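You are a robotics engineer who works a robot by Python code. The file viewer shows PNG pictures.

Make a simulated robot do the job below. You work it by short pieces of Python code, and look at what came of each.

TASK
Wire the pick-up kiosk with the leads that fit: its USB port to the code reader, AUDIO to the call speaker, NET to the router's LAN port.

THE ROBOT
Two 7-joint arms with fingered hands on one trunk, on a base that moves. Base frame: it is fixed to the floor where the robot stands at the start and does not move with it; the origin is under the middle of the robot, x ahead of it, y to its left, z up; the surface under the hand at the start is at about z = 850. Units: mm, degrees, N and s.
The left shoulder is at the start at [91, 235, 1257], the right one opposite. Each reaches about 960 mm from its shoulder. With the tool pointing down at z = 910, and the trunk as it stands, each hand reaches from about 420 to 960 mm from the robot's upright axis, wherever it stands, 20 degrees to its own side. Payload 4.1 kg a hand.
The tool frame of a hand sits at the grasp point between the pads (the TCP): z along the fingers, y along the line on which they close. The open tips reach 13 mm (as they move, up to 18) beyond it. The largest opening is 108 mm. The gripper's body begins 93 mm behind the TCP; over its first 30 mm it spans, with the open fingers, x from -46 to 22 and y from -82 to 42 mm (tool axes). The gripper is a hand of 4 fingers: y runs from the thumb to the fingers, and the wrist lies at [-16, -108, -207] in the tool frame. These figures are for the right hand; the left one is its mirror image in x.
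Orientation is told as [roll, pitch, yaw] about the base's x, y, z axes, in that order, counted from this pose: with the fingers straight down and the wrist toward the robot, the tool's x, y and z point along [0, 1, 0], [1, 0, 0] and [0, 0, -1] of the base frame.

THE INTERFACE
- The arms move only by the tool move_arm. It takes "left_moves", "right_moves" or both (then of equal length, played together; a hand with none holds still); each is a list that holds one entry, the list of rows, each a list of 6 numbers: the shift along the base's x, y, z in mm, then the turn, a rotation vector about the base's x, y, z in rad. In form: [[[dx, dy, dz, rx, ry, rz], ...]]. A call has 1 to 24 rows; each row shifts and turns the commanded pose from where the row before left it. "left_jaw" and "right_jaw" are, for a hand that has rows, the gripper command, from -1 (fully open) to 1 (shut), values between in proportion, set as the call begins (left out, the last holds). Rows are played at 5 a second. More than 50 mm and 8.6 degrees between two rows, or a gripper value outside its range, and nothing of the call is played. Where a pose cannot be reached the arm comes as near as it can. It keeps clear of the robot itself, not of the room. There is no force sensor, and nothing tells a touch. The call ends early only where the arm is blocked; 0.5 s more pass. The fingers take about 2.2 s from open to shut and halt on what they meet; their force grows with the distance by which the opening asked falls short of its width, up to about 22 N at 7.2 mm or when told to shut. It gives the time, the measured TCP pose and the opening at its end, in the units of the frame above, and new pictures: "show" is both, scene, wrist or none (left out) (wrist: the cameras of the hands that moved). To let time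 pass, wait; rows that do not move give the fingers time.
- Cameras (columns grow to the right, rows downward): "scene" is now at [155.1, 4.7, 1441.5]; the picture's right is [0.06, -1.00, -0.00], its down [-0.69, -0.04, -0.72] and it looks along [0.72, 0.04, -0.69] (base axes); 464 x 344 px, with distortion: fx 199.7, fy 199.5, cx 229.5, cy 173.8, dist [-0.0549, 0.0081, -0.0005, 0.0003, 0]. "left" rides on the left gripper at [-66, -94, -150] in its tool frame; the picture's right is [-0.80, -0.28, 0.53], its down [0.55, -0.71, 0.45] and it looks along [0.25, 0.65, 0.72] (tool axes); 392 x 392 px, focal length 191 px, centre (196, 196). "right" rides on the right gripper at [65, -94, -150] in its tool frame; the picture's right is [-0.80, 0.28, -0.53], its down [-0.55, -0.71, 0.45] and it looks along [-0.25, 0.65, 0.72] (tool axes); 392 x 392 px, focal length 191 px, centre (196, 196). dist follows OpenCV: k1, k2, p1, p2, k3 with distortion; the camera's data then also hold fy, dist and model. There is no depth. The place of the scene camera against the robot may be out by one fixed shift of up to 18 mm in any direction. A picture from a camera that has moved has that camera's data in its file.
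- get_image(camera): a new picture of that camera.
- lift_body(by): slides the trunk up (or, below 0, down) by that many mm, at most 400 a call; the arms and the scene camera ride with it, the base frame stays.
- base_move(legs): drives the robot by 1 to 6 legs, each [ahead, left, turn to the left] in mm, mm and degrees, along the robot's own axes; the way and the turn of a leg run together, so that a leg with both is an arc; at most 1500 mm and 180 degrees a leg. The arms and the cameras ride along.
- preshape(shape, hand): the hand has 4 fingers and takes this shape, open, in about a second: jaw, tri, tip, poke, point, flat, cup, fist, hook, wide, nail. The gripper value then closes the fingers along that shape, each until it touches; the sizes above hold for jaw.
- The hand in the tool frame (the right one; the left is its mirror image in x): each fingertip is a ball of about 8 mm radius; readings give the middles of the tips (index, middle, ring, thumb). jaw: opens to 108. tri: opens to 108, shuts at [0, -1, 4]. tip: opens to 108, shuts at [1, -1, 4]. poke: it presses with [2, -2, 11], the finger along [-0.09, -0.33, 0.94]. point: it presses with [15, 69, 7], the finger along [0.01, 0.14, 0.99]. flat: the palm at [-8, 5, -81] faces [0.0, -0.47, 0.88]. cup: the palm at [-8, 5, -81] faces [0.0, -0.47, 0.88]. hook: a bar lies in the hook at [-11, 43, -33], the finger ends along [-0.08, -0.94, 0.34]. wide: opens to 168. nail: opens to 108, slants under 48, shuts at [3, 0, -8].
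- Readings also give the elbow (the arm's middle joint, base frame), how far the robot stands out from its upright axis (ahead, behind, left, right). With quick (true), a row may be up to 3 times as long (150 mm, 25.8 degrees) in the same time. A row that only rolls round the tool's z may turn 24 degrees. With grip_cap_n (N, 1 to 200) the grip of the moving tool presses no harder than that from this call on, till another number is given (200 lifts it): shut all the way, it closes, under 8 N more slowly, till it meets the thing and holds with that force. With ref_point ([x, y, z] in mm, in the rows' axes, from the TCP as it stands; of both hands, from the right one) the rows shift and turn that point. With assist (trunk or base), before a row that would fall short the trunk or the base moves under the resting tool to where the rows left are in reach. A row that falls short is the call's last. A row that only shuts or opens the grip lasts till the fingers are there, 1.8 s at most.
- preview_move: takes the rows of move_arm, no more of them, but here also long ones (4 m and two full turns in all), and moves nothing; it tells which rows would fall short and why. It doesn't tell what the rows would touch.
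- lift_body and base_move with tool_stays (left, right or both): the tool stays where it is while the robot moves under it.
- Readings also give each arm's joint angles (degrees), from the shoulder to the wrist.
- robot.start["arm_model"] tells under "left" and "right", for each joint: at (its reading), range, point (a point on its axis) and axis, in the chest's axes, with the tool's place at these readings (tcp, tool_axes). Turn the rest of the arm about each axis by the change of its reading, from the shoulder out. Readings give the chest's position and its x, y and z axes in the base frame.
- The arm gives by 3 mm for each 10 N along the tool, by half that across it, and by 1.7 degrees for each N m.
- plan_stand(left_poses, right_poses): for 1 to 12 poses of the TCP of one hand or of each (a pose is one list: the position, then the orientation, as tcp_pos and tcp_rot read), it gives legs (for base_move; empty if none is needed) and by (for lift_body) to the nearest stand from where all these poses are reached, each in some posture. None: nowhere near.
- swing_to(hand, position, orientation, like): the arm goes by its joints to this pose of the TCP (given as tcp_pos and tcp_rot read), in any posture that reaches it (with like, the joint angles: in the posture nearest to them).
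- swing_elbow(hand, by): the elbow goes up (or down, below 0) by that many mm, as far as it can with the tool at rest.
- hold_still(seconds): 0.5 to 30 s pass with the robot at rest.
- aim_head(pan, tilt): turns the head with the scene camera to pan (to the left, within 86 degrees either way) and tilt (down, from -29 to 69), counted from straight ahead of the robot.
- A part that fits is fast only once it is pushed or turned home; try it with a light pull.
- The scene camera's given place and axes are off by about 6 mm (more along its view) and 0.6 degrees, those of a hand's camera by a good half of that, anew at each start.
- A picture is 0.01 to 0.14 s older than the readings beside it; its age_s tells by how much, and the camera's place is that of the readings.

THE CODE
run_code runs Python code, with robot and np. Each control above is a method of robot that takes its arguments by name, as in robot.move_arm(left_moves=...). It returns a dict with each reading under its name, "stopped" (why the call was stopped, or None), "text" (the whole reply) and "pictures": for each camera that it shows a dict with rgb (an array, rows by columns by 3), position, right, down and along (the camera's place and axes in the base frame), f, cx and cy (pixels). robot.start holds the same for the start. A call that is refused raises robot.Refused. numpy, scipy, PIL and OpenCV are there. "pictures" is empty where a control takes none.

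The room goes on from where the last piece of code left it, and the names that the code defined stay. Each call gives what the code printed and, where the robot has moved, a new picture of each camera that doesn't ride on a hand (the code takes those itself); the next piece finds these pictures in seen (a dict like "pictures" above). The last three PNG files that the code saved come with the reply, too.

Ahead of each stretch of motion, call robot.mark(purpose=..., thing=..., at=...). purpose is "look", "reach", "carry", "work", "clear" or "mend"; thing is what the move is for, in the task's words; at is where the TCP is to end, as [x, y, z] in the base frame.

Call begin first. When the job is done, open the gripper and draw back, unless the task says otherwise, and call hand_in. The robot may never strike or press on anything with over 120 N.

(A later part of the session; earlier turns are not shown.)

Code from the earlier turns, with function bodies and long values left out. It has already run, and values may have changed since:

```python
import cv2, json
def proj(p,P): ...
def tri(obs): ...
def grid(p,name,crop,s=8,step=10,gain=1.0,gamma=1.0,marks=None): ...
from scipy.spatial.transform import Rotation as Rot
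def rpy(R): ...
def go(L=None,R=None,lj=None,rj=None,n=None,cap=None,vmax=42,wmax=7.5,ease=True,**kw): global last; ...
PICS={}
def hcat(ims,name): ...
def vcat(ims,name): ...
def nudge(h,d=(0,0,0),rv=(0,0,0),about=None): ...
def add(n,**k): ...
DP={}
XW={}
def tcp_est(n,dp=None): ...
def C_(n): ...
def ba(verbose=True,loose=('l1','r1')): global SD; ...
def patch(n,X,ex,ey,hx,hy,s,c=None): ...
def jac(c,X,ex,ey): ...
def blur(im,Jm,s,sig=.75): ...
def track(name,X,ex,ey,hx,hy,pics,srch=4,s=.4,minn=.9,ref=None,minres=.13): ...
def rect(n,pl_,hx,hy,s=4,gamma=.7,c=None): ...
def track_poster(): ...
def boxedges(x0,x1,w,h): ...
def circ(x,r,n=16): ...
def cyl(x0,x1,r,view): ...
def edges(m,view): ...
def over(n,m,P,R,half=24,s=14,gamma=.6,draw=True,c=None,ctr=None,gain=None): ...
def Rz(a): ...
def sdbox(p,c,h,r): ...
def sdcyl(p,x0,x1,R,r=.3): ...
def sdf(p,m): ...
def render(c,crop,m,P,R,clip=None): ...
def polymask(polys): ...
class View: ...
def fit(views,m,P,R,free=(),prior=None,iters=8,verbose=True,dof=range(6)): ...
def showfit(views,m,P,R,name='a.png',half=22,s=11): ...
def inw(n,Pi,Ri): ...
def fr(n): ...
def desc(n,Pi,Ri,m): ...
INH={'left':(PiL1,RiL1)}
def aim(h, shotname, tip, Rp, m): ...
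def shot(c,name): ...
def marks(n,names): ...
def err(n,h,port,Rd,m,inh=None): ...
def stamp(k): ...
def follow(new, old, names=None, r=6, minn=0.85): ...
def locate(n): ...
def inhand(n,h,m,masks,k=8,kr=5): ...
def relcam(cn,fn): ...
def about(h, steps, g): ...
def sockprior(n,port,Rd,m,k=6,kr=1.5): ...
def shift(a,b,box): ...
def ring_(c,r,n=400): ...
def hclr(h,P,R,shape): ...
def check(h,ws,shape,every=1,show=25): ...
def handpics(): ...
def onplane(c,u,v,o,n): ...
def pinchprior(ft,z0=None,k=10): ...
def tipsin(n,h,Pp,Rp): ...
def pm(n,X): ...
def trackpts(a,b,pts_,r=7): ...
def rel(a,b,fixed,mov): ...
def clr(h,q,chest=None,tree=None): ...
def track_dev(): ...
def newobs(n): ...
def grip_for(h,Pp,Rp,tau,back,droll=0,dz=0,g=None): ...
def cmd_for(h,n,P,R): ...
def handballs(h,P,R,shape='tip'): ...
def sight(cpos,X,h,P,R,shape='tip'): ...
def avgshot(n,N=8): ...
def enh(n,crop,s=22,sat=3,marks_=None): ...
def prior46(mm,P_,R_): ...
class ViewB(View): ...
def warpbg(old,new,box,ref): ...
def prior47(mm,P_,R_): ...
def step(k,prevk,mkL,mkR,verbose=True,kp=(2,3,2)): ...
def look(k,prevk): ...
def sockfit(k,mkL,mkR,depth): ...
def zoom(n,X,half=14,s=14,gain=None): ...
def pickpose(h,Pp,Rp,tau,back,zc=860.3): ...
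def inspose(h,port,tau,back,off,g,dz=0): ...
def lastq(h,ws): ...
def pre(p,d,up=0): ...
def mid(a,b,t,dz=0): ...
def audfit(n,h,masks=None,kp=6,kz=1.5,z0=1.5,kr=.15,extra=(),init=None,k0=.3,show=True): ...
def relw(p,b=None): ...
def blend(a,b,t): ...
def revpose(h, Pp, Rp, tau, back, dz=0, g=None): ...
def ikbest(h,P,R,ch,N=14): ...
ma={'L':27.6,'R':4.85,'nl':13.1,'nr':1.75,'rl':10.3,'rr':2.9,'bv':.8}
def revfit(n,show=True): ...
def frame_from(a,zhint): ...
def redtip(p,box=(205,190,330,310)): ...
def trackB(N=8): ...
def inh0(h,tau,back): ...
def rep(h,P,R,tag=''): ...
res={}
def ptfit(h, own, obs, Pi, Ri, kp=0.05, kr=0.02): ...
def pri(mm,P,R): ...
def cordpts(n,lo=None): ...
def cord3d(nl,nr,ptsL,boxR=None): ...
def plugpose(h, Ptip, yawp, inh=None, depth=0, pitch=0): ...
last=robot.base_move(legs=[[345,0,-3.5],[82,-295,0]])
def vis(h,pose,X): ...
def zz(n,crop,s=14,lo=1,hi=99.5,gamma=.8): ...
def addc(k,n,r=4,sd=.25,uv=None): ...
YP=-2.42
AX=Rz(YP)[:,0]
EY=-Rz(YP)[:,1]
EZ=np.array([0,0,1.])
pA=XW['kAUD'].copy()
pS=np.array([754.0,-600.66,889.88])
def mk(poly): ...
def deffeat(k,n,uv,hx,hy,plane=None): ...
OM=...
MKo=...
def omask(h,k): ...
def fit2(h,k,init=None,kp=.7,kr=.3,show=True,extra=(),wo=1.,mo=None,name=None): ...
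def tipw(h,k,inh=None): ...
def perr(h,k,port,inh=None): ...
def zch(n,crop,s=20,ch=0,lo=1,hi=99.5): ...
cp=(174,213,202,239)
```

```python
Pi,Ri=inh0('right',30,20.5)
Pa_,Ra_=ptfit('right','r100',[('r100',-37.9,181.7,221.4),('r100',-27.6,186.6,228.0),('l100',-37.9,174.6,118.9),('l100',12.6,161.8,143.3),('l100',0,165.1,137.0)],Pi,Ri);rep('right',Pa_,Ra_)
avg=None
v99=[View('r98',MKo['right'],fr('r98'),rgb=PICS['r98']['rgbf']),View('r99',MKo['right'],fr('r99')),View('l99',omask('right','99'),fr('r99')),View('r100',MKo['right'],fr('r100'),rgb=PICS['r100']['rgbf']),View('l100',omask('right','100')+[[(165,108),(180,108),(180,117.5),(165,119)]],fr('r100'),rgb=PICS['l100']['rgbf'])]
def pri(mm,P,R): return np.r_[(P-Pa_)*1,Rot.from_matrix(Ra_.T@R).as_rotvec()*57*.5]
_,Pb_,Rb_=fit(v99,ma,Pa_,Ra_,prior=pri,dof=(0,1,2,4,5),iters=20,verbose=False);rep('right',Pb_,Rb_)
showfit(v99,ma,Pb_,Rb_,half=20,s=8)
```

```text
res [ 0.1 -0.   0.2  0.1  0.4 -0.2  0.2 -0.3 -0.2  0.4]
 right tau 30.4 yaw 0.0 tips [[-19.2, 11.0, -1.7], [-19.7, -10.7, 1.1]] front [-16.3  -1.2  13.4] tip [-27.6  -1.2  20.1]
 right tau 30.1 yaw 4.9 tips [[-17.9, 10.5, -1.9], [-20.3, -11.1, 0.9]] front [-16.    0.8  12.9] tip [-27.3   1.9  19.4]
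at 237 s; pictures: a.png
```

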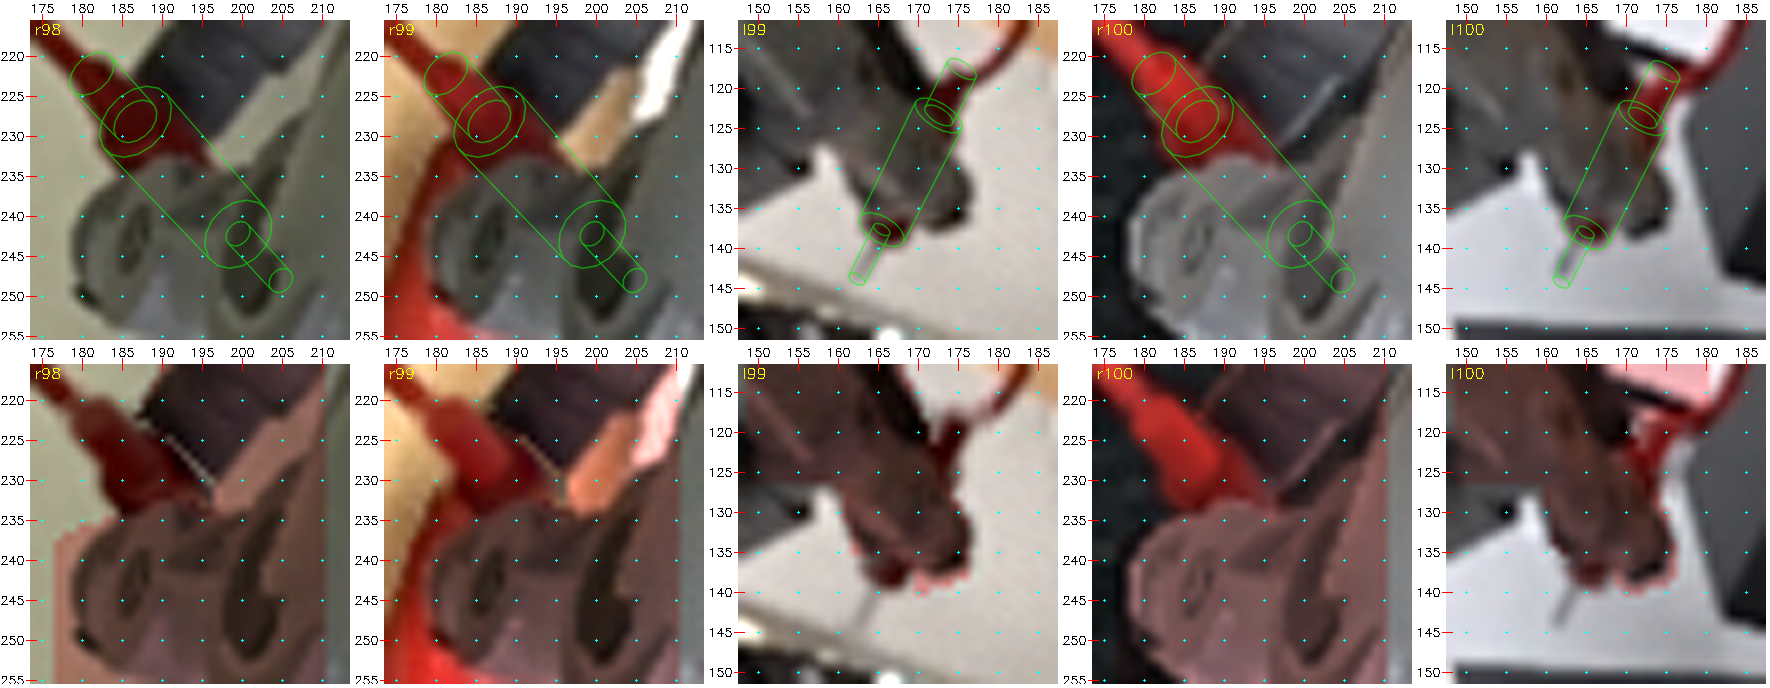

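```python
INH['left']=res['left'];INH['right']=(Pa_*.7+Pb_*.3,blend(Ra_,Rb_,.3));rep('right',*INH['right'])
pl=plugpose('left',pA,YP,depth=-4);pr=plugpose('right',pS,YP,depth=-4.5)
pl=cmd_for('left','l101',*pl);pr=cmd_for('right','r101',*pr)
print(pl[0],rpy(pl[1]),pr[0],rpy(pr[1]))
wsL=[(pl[0]+[-5,0,14],pl[1]),pl];wsR=[(pr[0]+[-5,0,14],pr[1]),pr]
robot.mark(purpose='carry',thing='audio lead',at=pl[0].round().tolist())
go(L=wsL,R=wsR,vmax=16)
print(last['left_elbow'],clr('left',np.array(last['left_joint angles'])),last['left_fingertips'],last['right_fingertips'])
def look(k,N=6,show=True):
    stamp(k)
    for n_ in('l'+k,'r'+k):
        avgshot(n_,N);g_=newobs(n_);print(g_)
        if len(g_)>=2:locate(n_)
    if show:hcat([grid(PICS['l'+k],None,(0,0,392,392),2,50,gain=1.1,gamma=.8),grid(PICS['r'+k],None,(0,0,392,392),2,50,gain=1.1,gamma=.8)],'a.png')
look('102')
vcat([hcat([zz('l102',(145,120,195,170),12,gamma=.6),zz('r102',(200,115,250,165),12,gamma=.6)],None),
hcat([zz('r102',(165,205,215,255),12,gamma=.6),zz('l102',(180,205,230,255),12,gamma=.6)],None)],'b.png')
```

```text
right tau 30.3 yaw 1.5 tips [[-18.8, 10.8, -1.8], [-19.9, -10.8, 1.0]] front [-16.2  -0.6  13.3] tip [-27.5  -0.3  19.9]
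[ 724.5 -431.1  897.2] [ 21.    0.3 -91.6] [ 717.4 -596.3  893. ] [-30.1  -0.   86.2]
left n 5 pos [ 723.8 -431.8  897.3] rot [20.9, 0.0, -91.3] err [-0.7 -0.7  0.1] [-0.3  0.1  0.3] w 4.0
right n 5 pos [ 716.3 -597.5  892. ] rot [-30.3, 0.0, 86.1] err [-1.1 -1.2 -1. ] [-0.  -0.2 -0.1] w 5.1
[540.9, -13.4, 1178.9] [193, 56, 56, 129, 166, 90] [[-1.0, 7.9, 4.5], [9.6, -1.7, -63.1], [26.8, -4.2, -70.4], [-0.9, -10.9, 2.7]] [[1.2, 9.7, 5.2], [-8.3, -2.7, -63.2], [-26.5, -5.4, -70.4], [0.2, -12.0, 2.5]]
['kLabU', 'scrT0', 'scrT1', 'spkU', 'spkS', 'spkB']
l102 6 dp [0.8 0.  0.3] rms 0.66 tcp-cmd [-0.1 -1.4  0.1]
['spBr2']
at 239 s; pictures: scene, a.png, b.png
```

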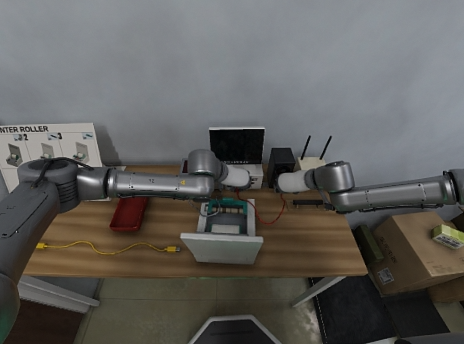

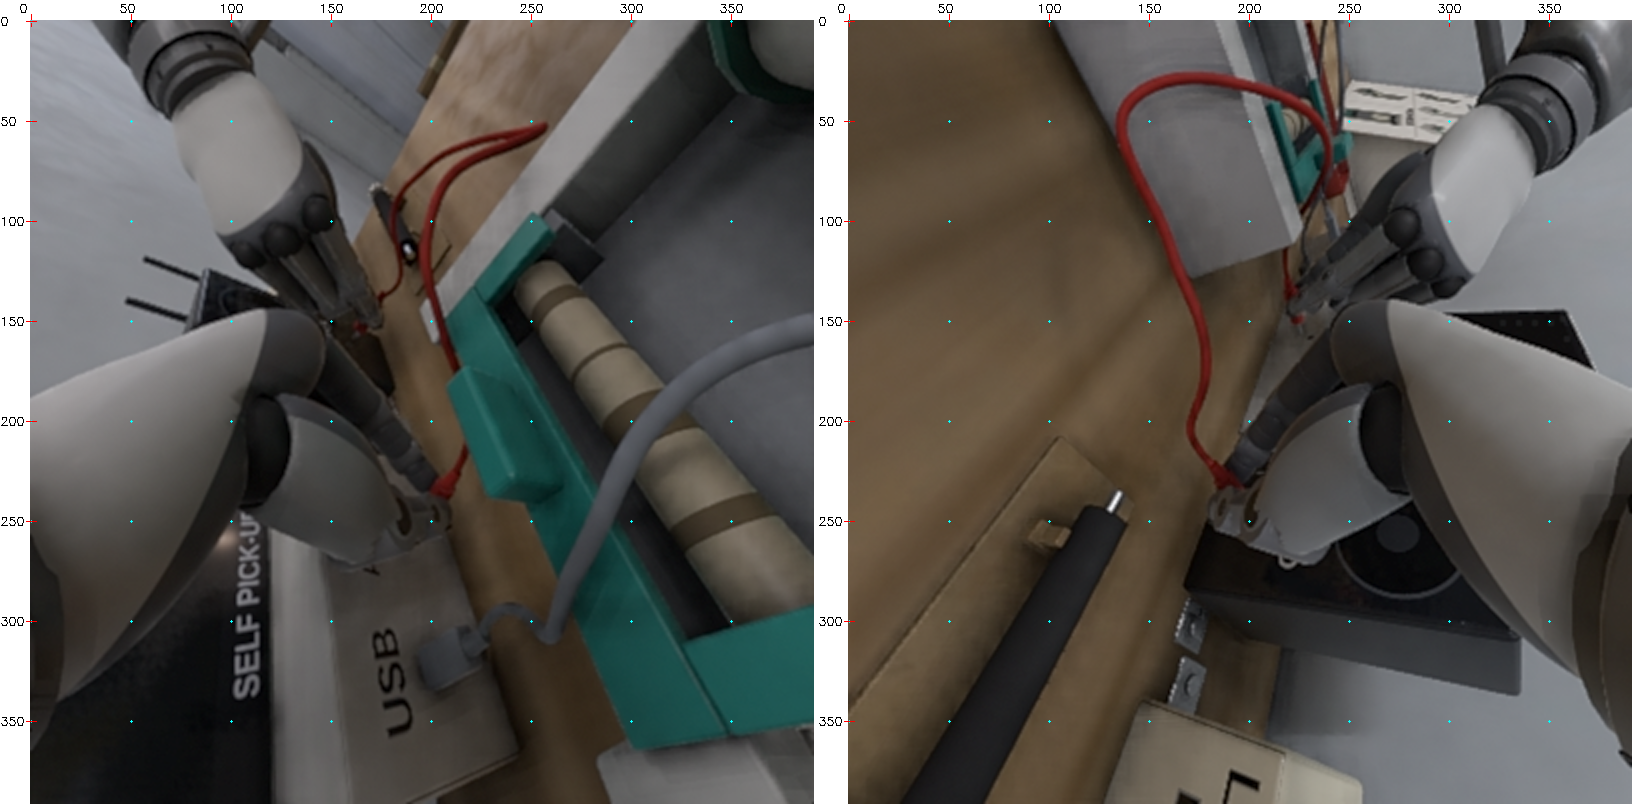

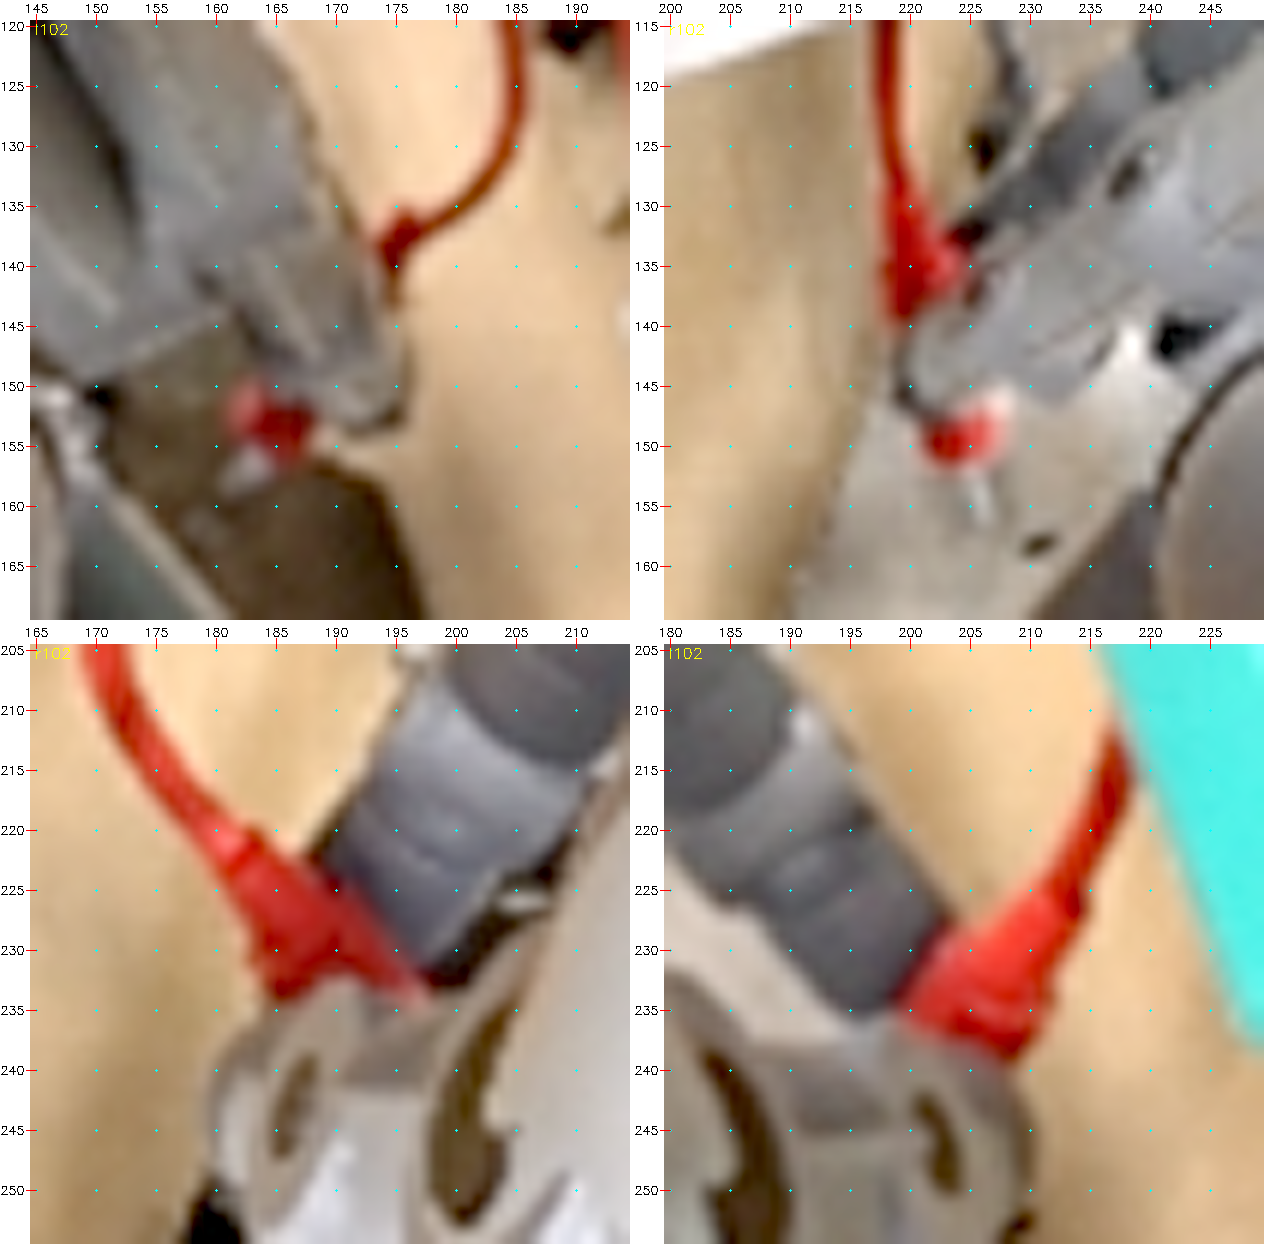

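```python
print(addc('kAUD','r102',3,.15));locate('r102')
print(proj(C_('l102'),pS))
Pi,Ri=INH['left']
P_,R_=ptfit('left','l102',[('l102',-37.9,212.6,226.0),('l102',-27.6,206.6,232.8),('r102',-37.9,218.7,128.7),('r102',12.8,226.8,155.9),('r102',0,224.7,149.0)],Pi,Ri);rep('left',P_,R_);perr('left','102',pA,(P_,R_))
res['left']=fit2('left','102',init=(P_,R_),mo=[[(228.5,156),(233.5,155),(234,161),(228.5,161)]]);perr('left','102',pA,res['left'])
hcat([zch('r102',(215,140,240,165),24,'y'),zch('r102',(215,140,240,165),24,2),zch('l102',(150,145,175,170),24,'y')],'a.png')
```

```text
[-0.2 -0.5]
r102 2 dp [ 1. -0. -0.] rms 0.13 tcp-cmd [-0.9 -1.1 -0.3]
[[159.2 161.8]]
res [-0.2 -0.2  0.7  0.   0.5  0.1 -0.  -0.2  0.3  0.5]
 left tau 28.5 yaw -3.3 tips [[-19.3, -10.3, 4.1], [-19.0, 8.5, 5.8]] front [13.5 -3.5 17. ] tip [25.  -4.2 23.3]
left tip-port [-5.13, 1.84, -5.38] yaw 4.4 up -7.6
102 left tau 28.6 yaw -1.0 tips [[-18.5, -9.5, 4.3], [-18.9, 9.3, 6.0]] front [13.  -2.  17.1] tip [24.5 -2.2 23.3]
left tip-port [-5.54, -0.2, -5.61] yaw 2.1 up -7.7
at 239 s; pictures: l.png, a.png
```

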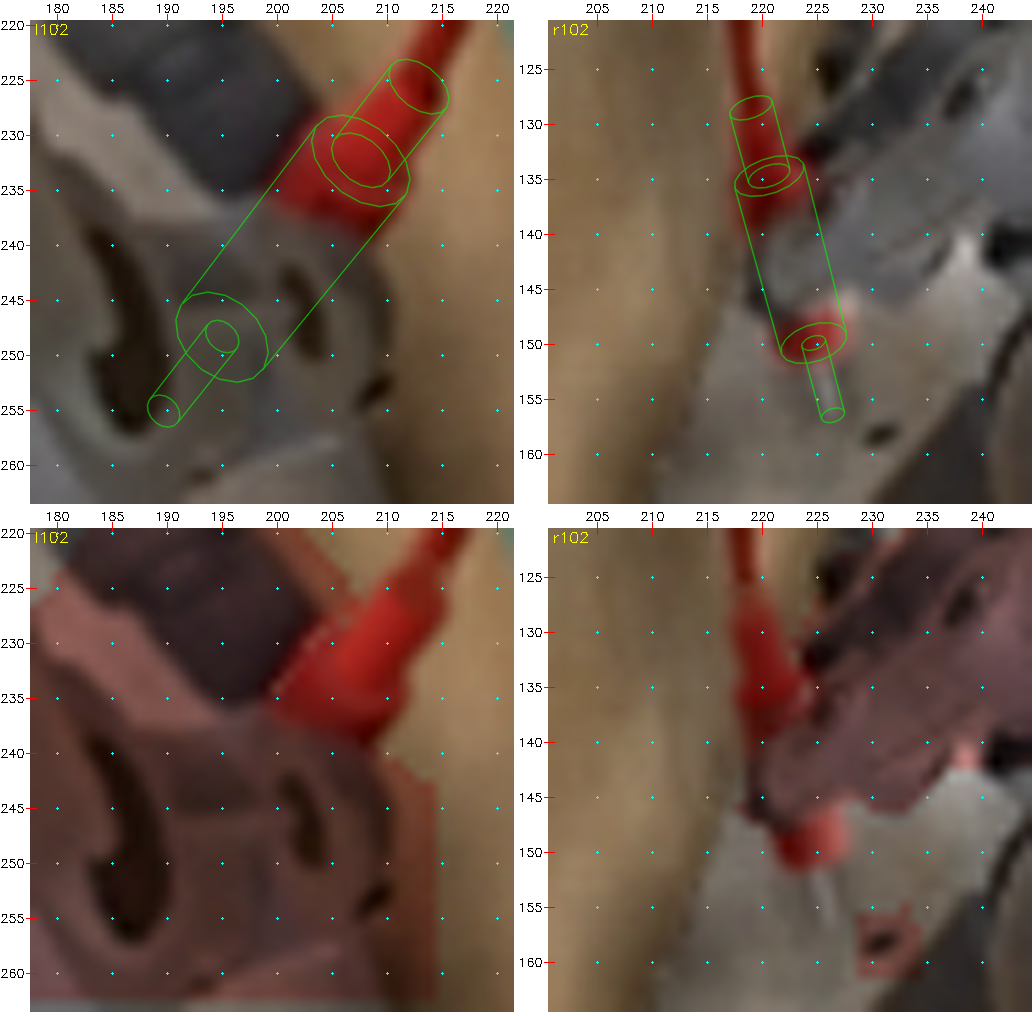

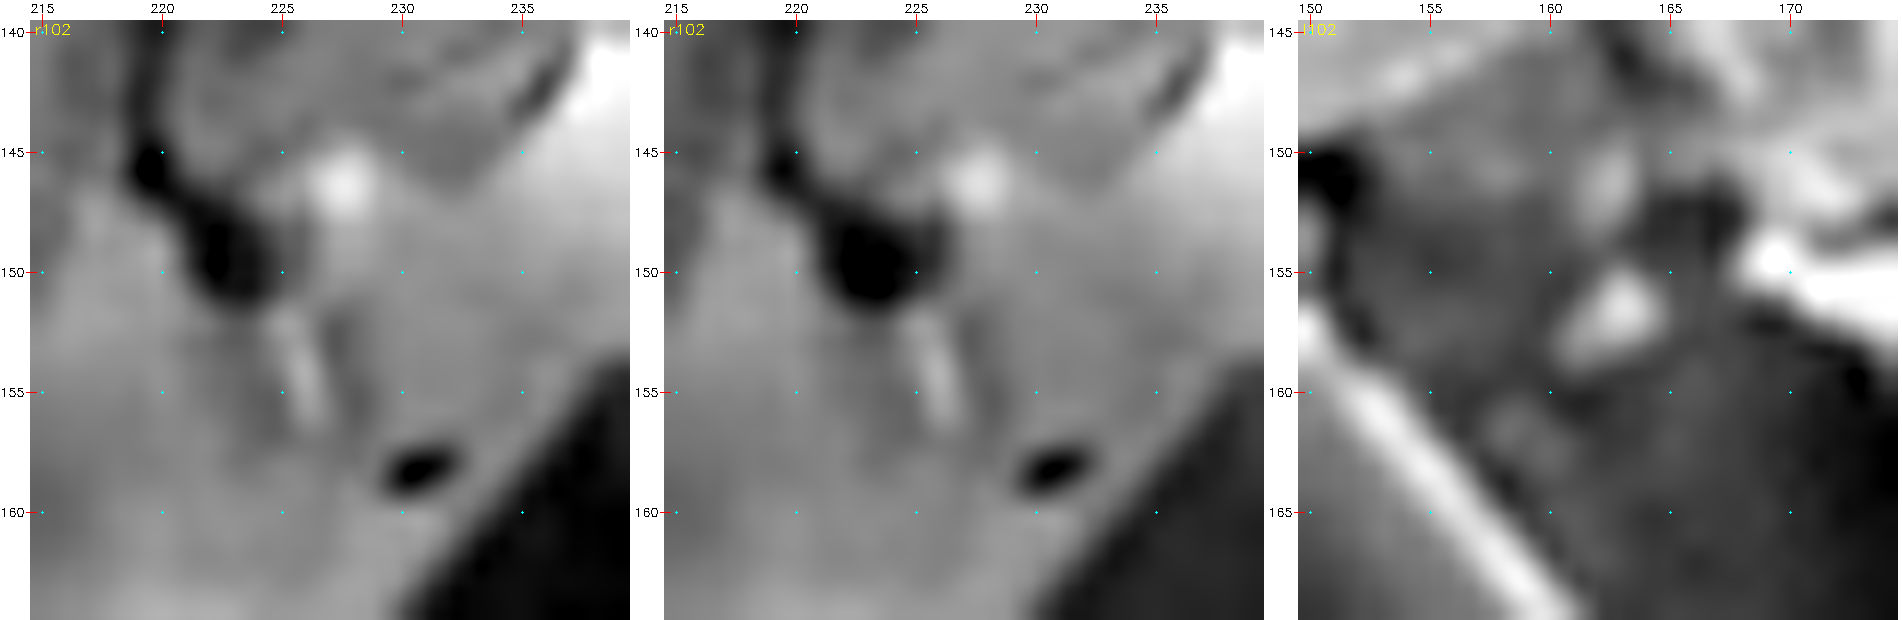

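```python
INH['left']=res['left']
def align(h,k,port,stand,kyaw=1,kup=1,inh=None,off=(0,0)):
    inh=inh or INH[h];e,b=perr(h,k,port,inh);A=Rz(YP)
    yaw=np.degrees(np.arctan2(b[1],b[0]));up=np.degrees(np.arcsin(b[2]))
    rv=A@np.array([0,up*kup,-yaw*kyaw]);d=A@(np.array([-stand,off[0],off[1]])-e)
    g=inh[0]+inh[1][:,0]*ma['nl'];return d,rv,g
d,rv,g=align('left','102',pA,2.2,kyaw=.8)
ws=nudge('left',d,rv,g);print(d,rv,hclr('left',*ws[0],'tip'))
robot.mark(purpose='work',thing='audio plug into the kiosk AUDIO port',at=ws[0][0].round().tolist())
go(L=ws,n=3)
print(last['left_fingertips'],clr('left',np.array(last['left_joint angles'])))
look('103',show=False)
vcat([hcat([zz('r103',(205,120,245,165),14,gamma=.6),zz('l103',(185,210,225,255),14,gamma=.6)],None),hcat([zch('r103',(215,140,240,165),22,'y')],None)],'a.png')
```

```text
left tip-port [-5.54, -0.2, -5.61] yaw 2.1 up -7.7
[3.3 0.1 5.6] [-0.3 -7.7 -1.7] {'kiosk': (22, 6), 'speaker': (99, 10), 'reader': (101, 5), 'router': (221, 11), 'roller': (164, 2), 'printer': (22, 5), 'lid': (91, 15)}
left n 3 pos [ 726.8 -430.2  898.6] rot [28.7, 0.1, -93.3] err [ 0.4 -0.2  0.1] [-0.2 -0.  -0.1] w 1.8
[[-1.8, 4.9, 4.0], [9.6, -3.2, -60.7], [27.6, -5.8, -68.5], [-0.5, -7.8, 2.2]] [192, 41, 40, 109, 153, 80]
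['kLabU', 'scrT0', 'scrT1', 'spkU', 'spkS', 'spkB']
l103 6 dp [ 0.4 -1.  -0.1] rms 0.64 tcp-cmd [ 1.2 -0.8 -0.2]
['spBr2']
at 240 s; pictures: scene, a.png
```

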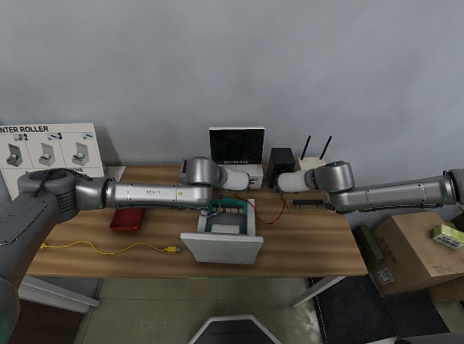

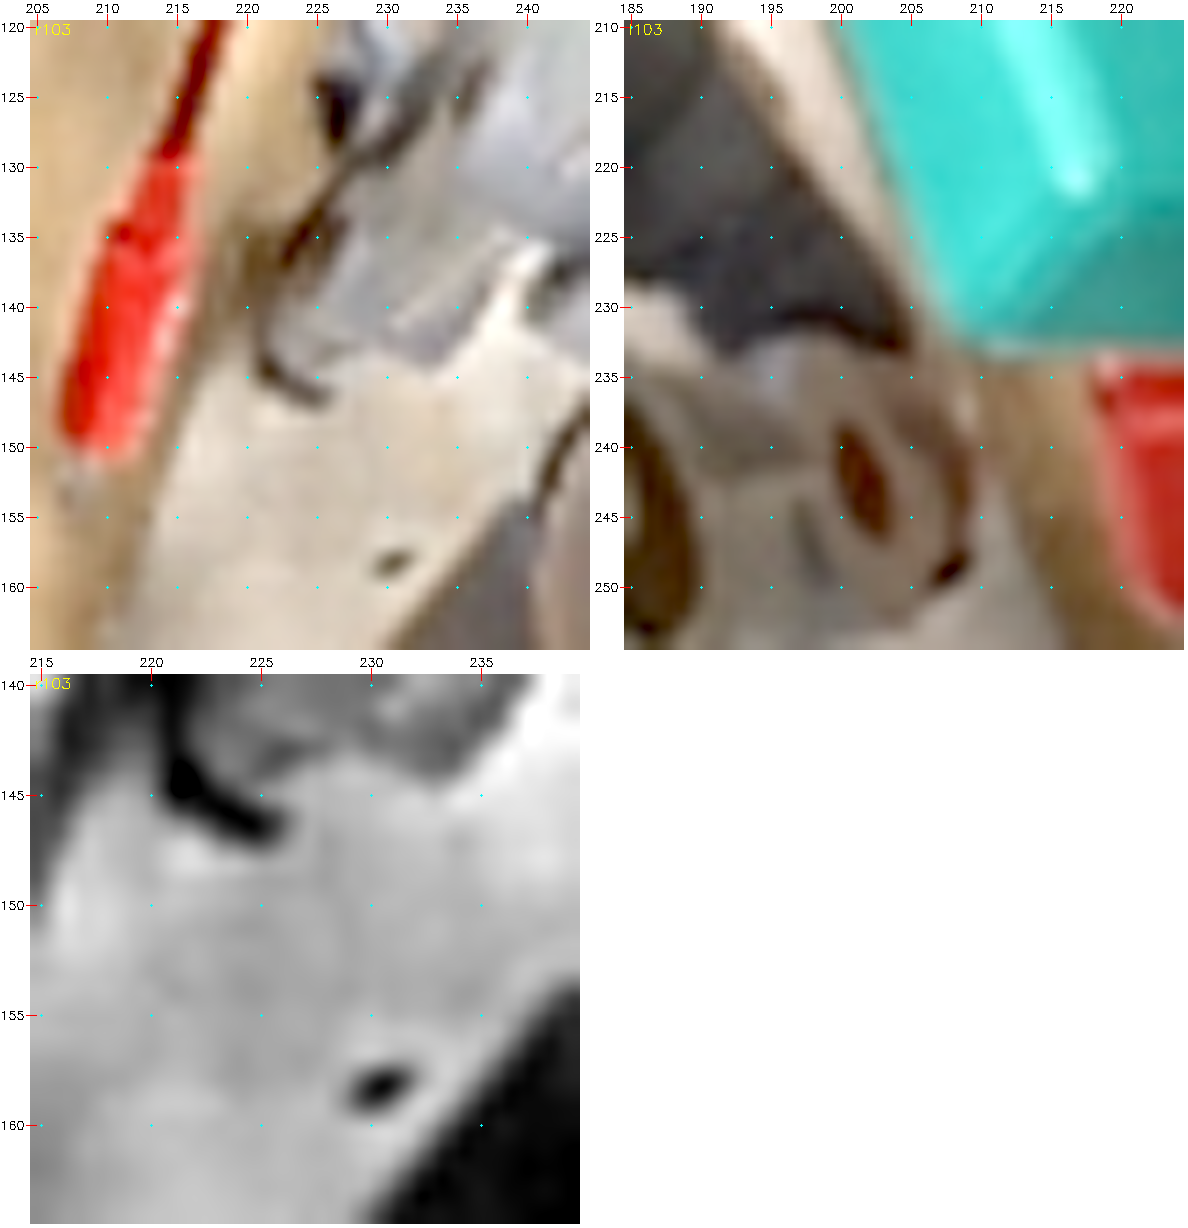

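```python
print(addc('kAUD','r103',3,.15));locate('r103')
hcat([grid(PICS['l103'],None,(0,0,392,392),2,50,gain=1.1,gamma=.8),grid(PICS['r103'],None,(0,0,392,392),2,50,gain=1.1,gamma=.8)],'a.png')
hcat([zz('r103',(190,115,235,165),15,gamma=.7),zz('l103',(200,220,250,270),15,gamma=.7)],'b.png');print(last['right_fingertips'],last['right_width'])
```

```text
[-0.2 -0.4]
r103 2 dp [ 0.8  0.2 -0.1] rms 0.29 tcp-cmd [-1.  -1.   0.1]
[[1.2, 9.7, 5.2], [-8.3, -2.7, -63.2], [-26.5, -5.4, -70.4], [0.2, -12.0, 2.5]] 5.2
at 240 s; pictures: a.png, b.png
```

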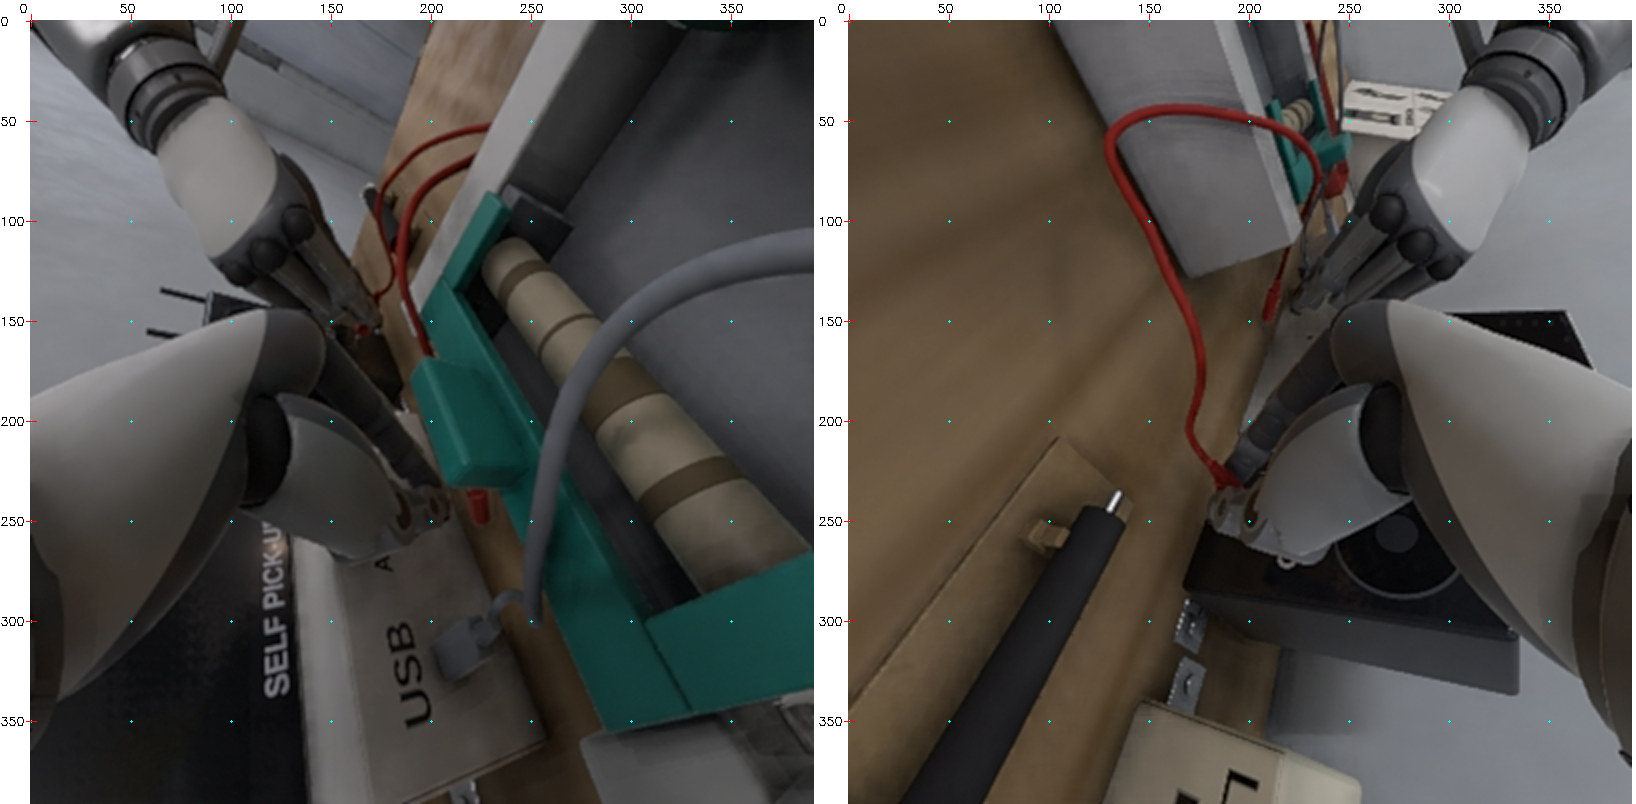

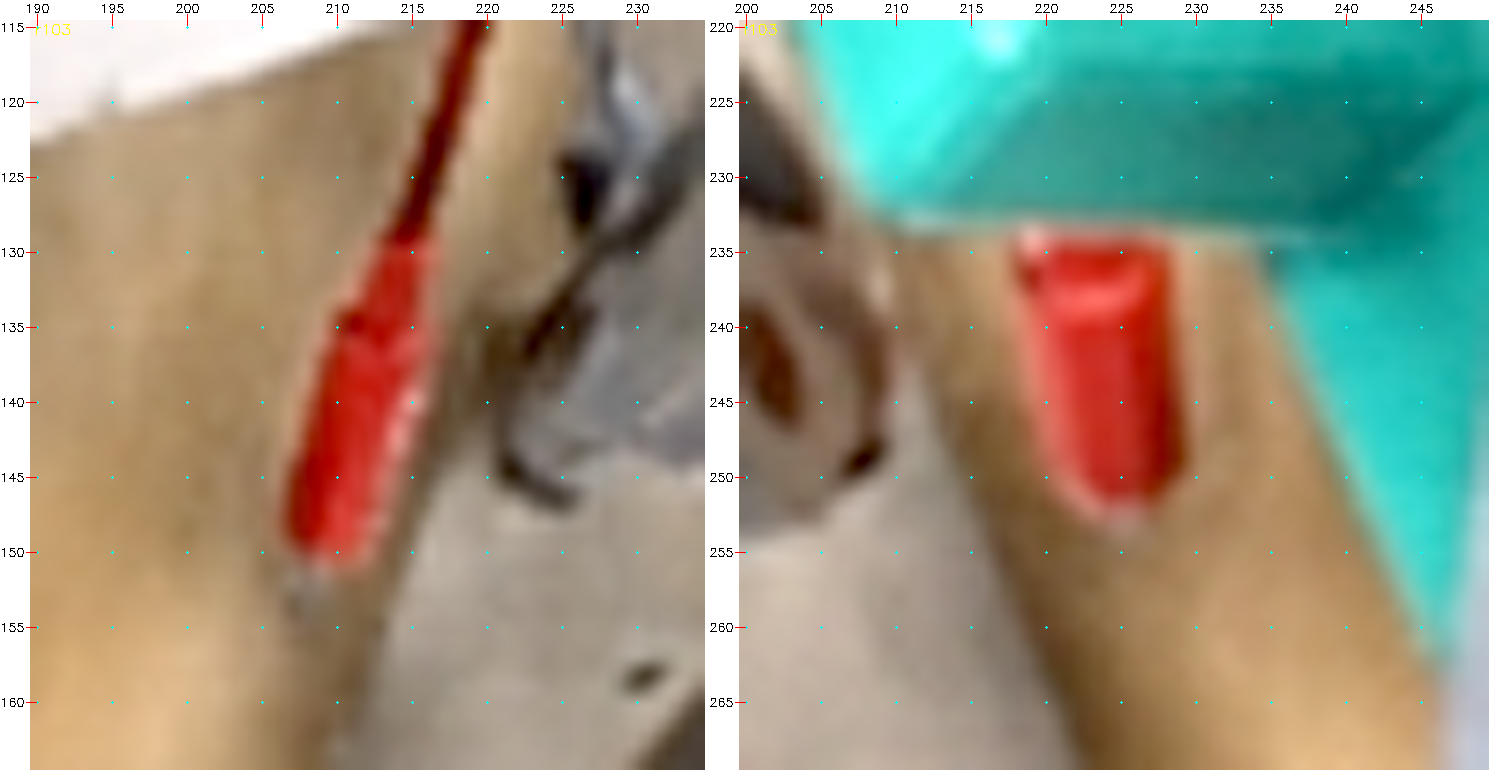

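```python
cl,cr=C_('l103'),C_('r103')
Xf,e=tri([(cl,225,248.8),(cr,209.3,149.3)]);Xr,e2=tri([(cl,223,235.5),(cr,213.2,135.3)]);print(Xf,e,Xr,e2,np.linalg.norm(Xf-Xr))
vs=[View('l103',[[(205,225),(245,225),(245,234),(205,233.2)]],rgb=PICS['l103']['rgbf']),View('r103',[[(218,128),(235,128),(235,150),(219,150)]],rgb=PICS['r103']['rgbf'])]
_,PB,RB=fit(vs,ma,Xf,frame_from(Xf-Xr,[0,0,1]),dof=(0,1,2,4,5),iters=14)
print(RB[:,0],'tip',PB+RB[:,0]*13.1);showfit(vs,ma,PB,RB)
for tau in(22,26,30):
  for dr in(-15,0,15):
    g_=grip_for('left',PB,RB,tau,19,dr,-1.0);print(tau,dr,g_[0],rpy(g_[1]).round(),{k:v for k,v in hclr('left',*g_,'tip').items() if v[0]<50})
```

```text
[ 739.1 -423.1  858.6] [0.3, 0.3] [ 716.7 -423.1  875.6] [0.1, 0.1] 28.11075955880898
it 13 P [738.37, -423.73, 859.2] rpy [-3.3, 37.9, -5.4] {} sd [0.21, 0.13, 0.07, 0.07, 0.13]
[ 0.8 -0.1 -0.6] tip [ 748.7 -424.7  851.2]
22 -15 [ 724.9 -421.2  873.5] [-17. -14. -84.] {'kiosk': (-6, 9), 'printer': (42, 4)}
22 0 [ 724.9 -422.3  873.6] [-16.  -3. -93.] {'kiosk': (-7, 9), 'printer': (47, 3)}
22 15 [ 724.7 -423.3  873.6] [ -16.    9. -103.] {'kiosk': (-6, 9), 'printer': (45, 1)}
26 -15 [ 724.6 -421.2  873.6] [-13. -14. -84.] {'kiosk': (-7, 9), 'printer': (41, 5)}
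26 0 [ 724.6 -422.3  873.8] [-12.  -3. -93.] {'kiosk': (-6, 6), 'printer': (46, 4)}
26 15 [ 724.5 -423.3  873.7] [ -12.    9. -103.] {'kiosk': (-7, 6), 'printer': (44, 1)}
30 -15 [ 724.3 -421.2  873.7] [ -9. -14. -84.] {'kiosk': (-6, 9), 'printer': (37, 5)}
30 0 [ 724.4 -422.2  873.9] [ -8.  -3. -93.] {'kiosk': (-7, 9), 'printer': (44, 5)}
30 15 [ 724.2 -423.3  873.8] [  -8.    9. -103.] {'kiosk': (-6, 9), 'printer': (41, 2)}
at 240 s; pictures: a.png
```

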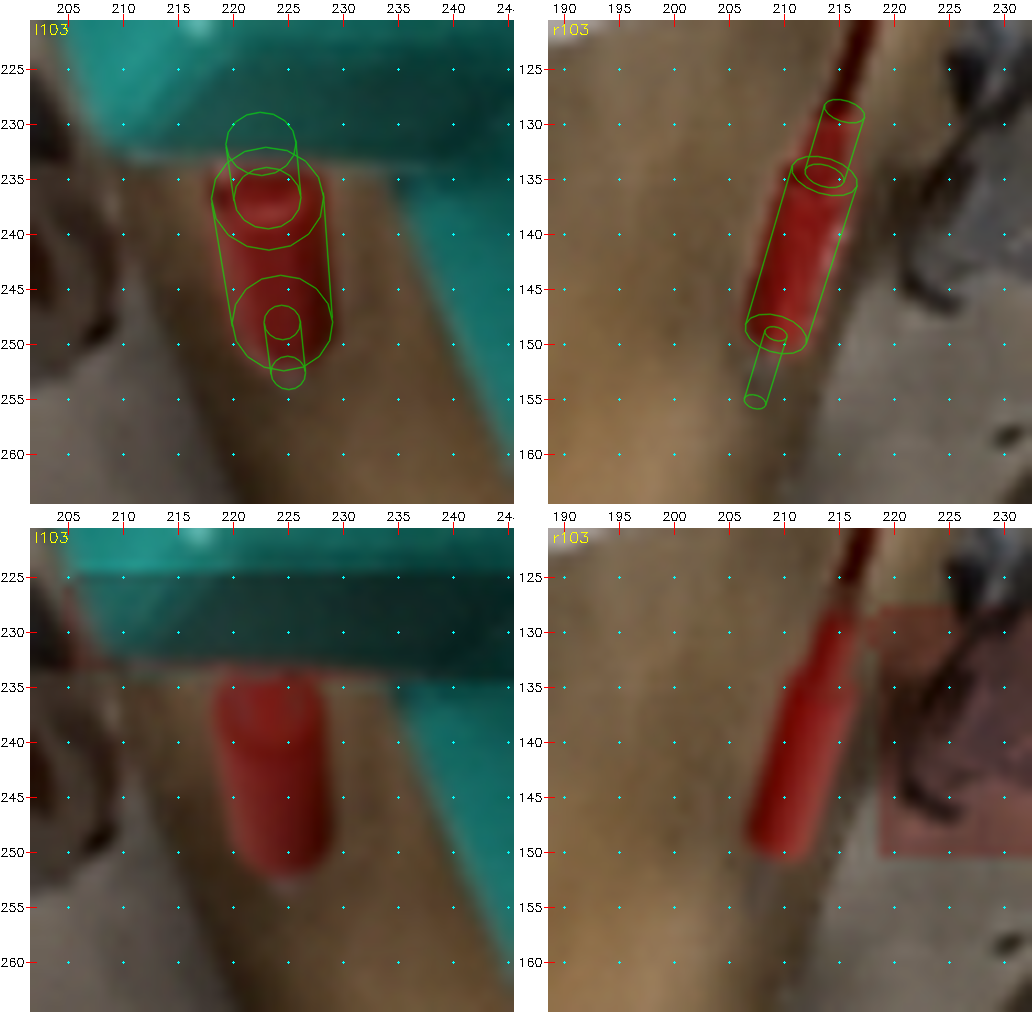

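```python
avgshot('l103',24);avgshot('r103',12)
print(proj(C_('l103'),pS),proj(C_('l103'),tipw('right','103')[0]))
vcat([hcat([zz('l103',(148,130,182,170),18,gamma=.6,hi=90),zch('l103',(150,148,172,170),30,'y',hi=90)],None),hcat([zz('r103',(160,225,345,345),7,gamma=.55,hi=97)],None)],'a.png')
```

```text
[[161.6 163.2]] [[162.5 161.4]]
at 240 s; pictures: a.png
```

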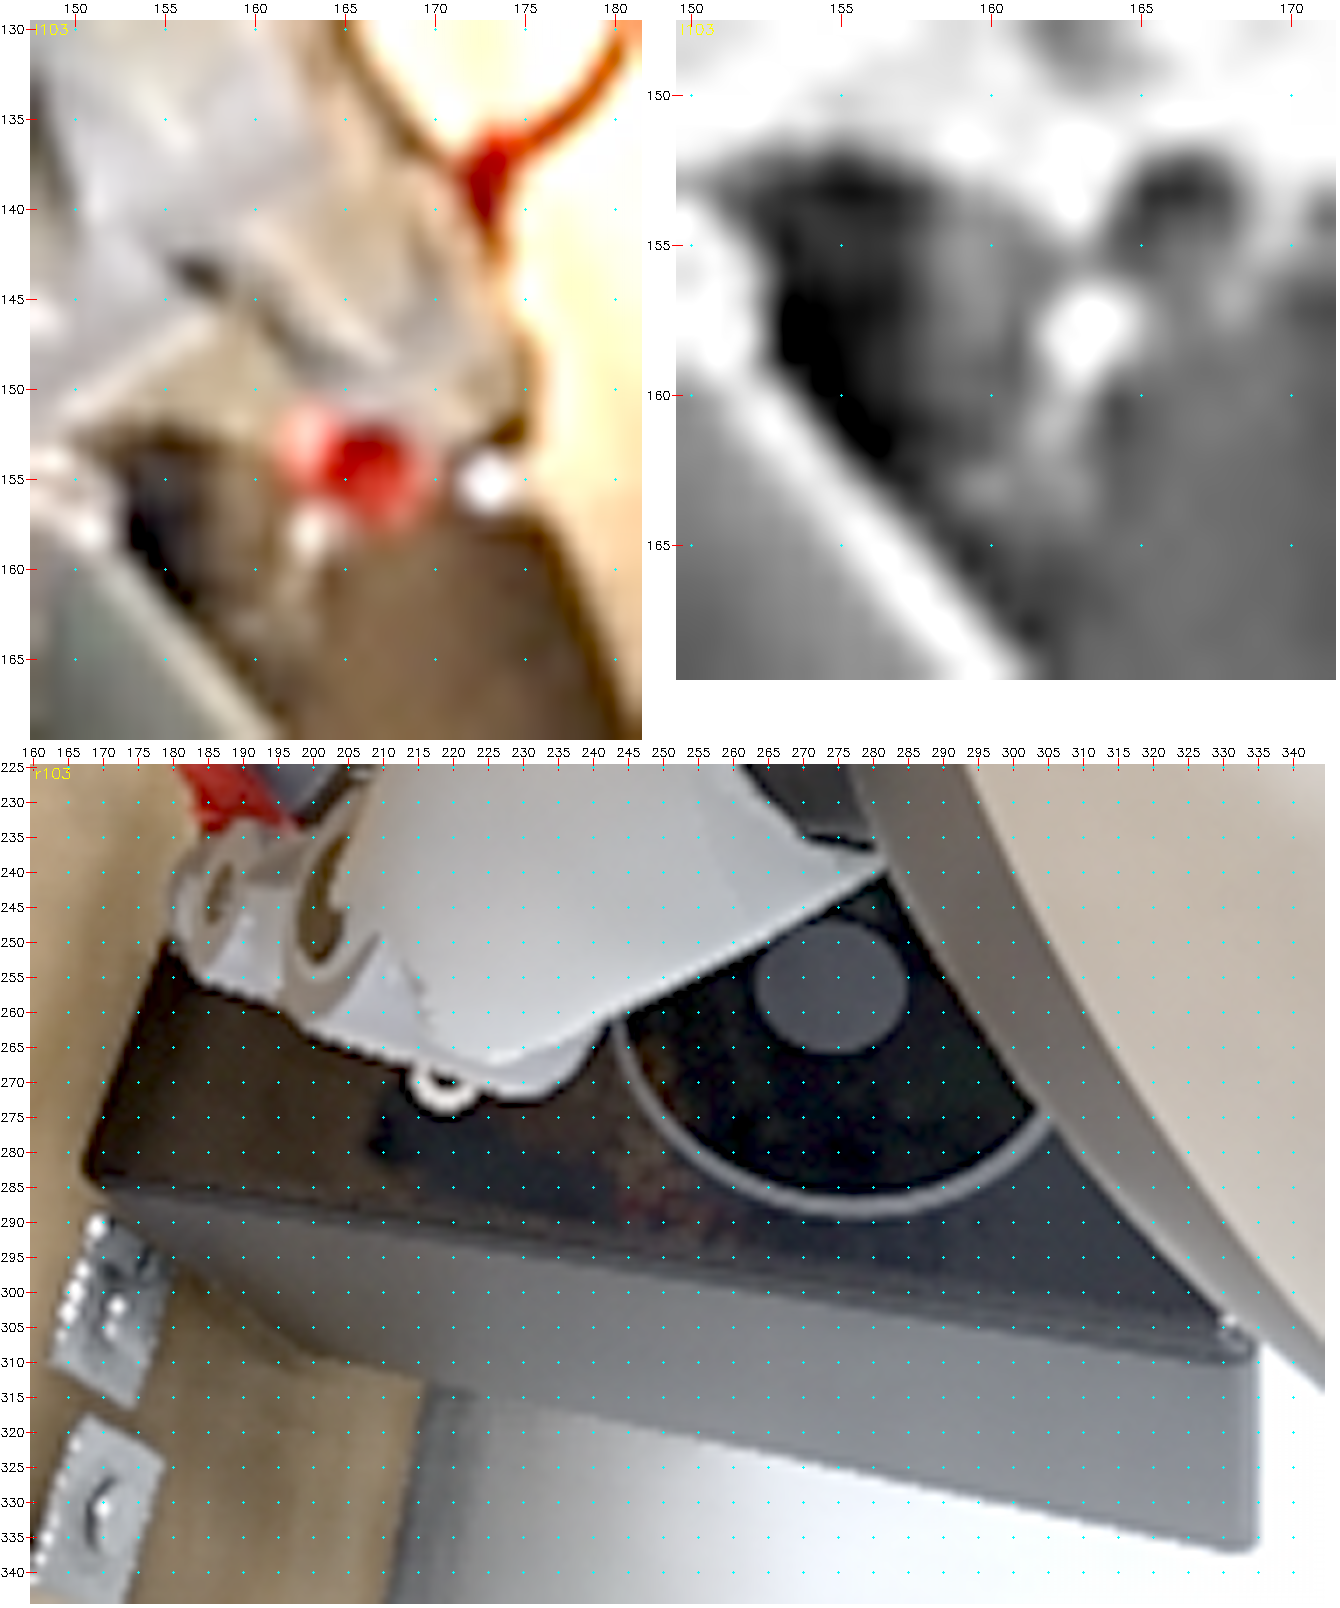

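```python
def blobw(n,X,half,s=.25,dark=False,plane=None,show=False):
    # centre of a uniform blob on the face plane, found in the rectified picture
    o,nrm,ex,ey=plane or (pA,AX,EY,EZ);c=C_(n);a=np.arange(-half,half+1e-6,s);A,B=np.meshgrid(a,a)
    uv=proj(c,X+A.reshape(-1,1)*ex+B.reshape(-1,1)*ey).astype(np.float32);g_=PICS[n].get('rgbf',PICS[n]['rgb']).astype(np.float32)@np.float32([.299,.587,.114])
    im=cv2.remap(g_,uv[:,0].reshape(A.shape),uv[:,1].reshape(A.shape),cv2.INTER_CUBIC)
    if dark:im=-im
    k=len(a)//2;fg=np.median(im[k-4:k+5,k-4:k+5]);rr=np.hypot(A,B);bg=np.median(im[(rr>half*.88)&(rr<half)])
    from scipy import ndimage as ni
    lab,_=ni.label((im>(fg+bg)/2)&(rr<half));sel=ni.binary_fill_holes(lab==lab[k,k])
    Xc=X+A[sel].mean()*ex+B[sel].mean()*ey;return proj(c,Xc)[0],Xc,np.sqrt(sel.sum()/np.pi)*s
for n_,uv in(('r100',(37.5,366)),('r102',(274,256.3)),('r103',(274,256.3))):
    X=onplane(C_(n_),*uv,pA-AX*1.,AX);u,Xc,r_=blobw(n_,X,12.5);print(n_,u,Xc,r_);add('spDome',**{n_:(*u,.25)})
add('spO',r103=(218.9,270.0,.6))
add('spRing',l103=(161.4,163.1,.4),l102=(159.2,161.9,.4))
_=ba()
for k in('kAUD','kNET','spRing','spDome','spO','rtLAN'):print(k,XW[k].round(2).tolist(),SD[k].round(2).tolist())
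for n_ in('l102','r102','l103','r103'):print(n_,DP[n_][:3],tcp_est(n_)[0]-PICS[n_]['cmd'][0])
```

```text
r100 [ 37.3 366.3] [ 753.  -600.5  961.2] 8.855709921205156
r102 [274.4 256.1] [ 752.9 -601.9  959.8] 8.835468272059758
r103 [273. 255.] [ 753.  -600.8  958.9] 9.450175524424917
cost 698.3 dof 1370
left [-0.83, 1.15, 2.27] [-0.1, 0.11, -0.02] sd [0.42, 0.39, 0.59] [0.06, 0.07, 0.06]
right [-3.2, 0.49, 1.07] [0.19, 0.41, -0.19] sd [0.37, 0.32, 0.52] [0.04, 0.05, 0.04]
kAUD [761.07, -431.07, 889.8] [0.3, 0.31, 0.49]
kNET [758.49, -493.15, 889.79] [0.33, 0.31, 0.53]
spRing [754.01, -600.78, 889.69] [0.48, 0.42, 0.64]
spDome [754.01, -601.02, 959.14] [0.47, 0.39, 0.57]
spO [754.53, -617.33, 908.57] [2.89, 1.08, 2.0]
rtLAN [749.6, -715.73, 889.12] [1.13, 0.63, 1.13]
l102 [0.5 0.3 0.4] [-0.4 -1.1  0.2]
r102 [ 0.6  0.  -0.1] [-1.3 -1.1 -0.4]
l103 [ 0.2 -0.7 -0.1] [ 0.9 -0.5 -0.2]
r103 [ 0.4 -0.3  0.3] [-1.4 -1.5  0.5]
at 240 s; pictures: none, as the robot has not moved
```

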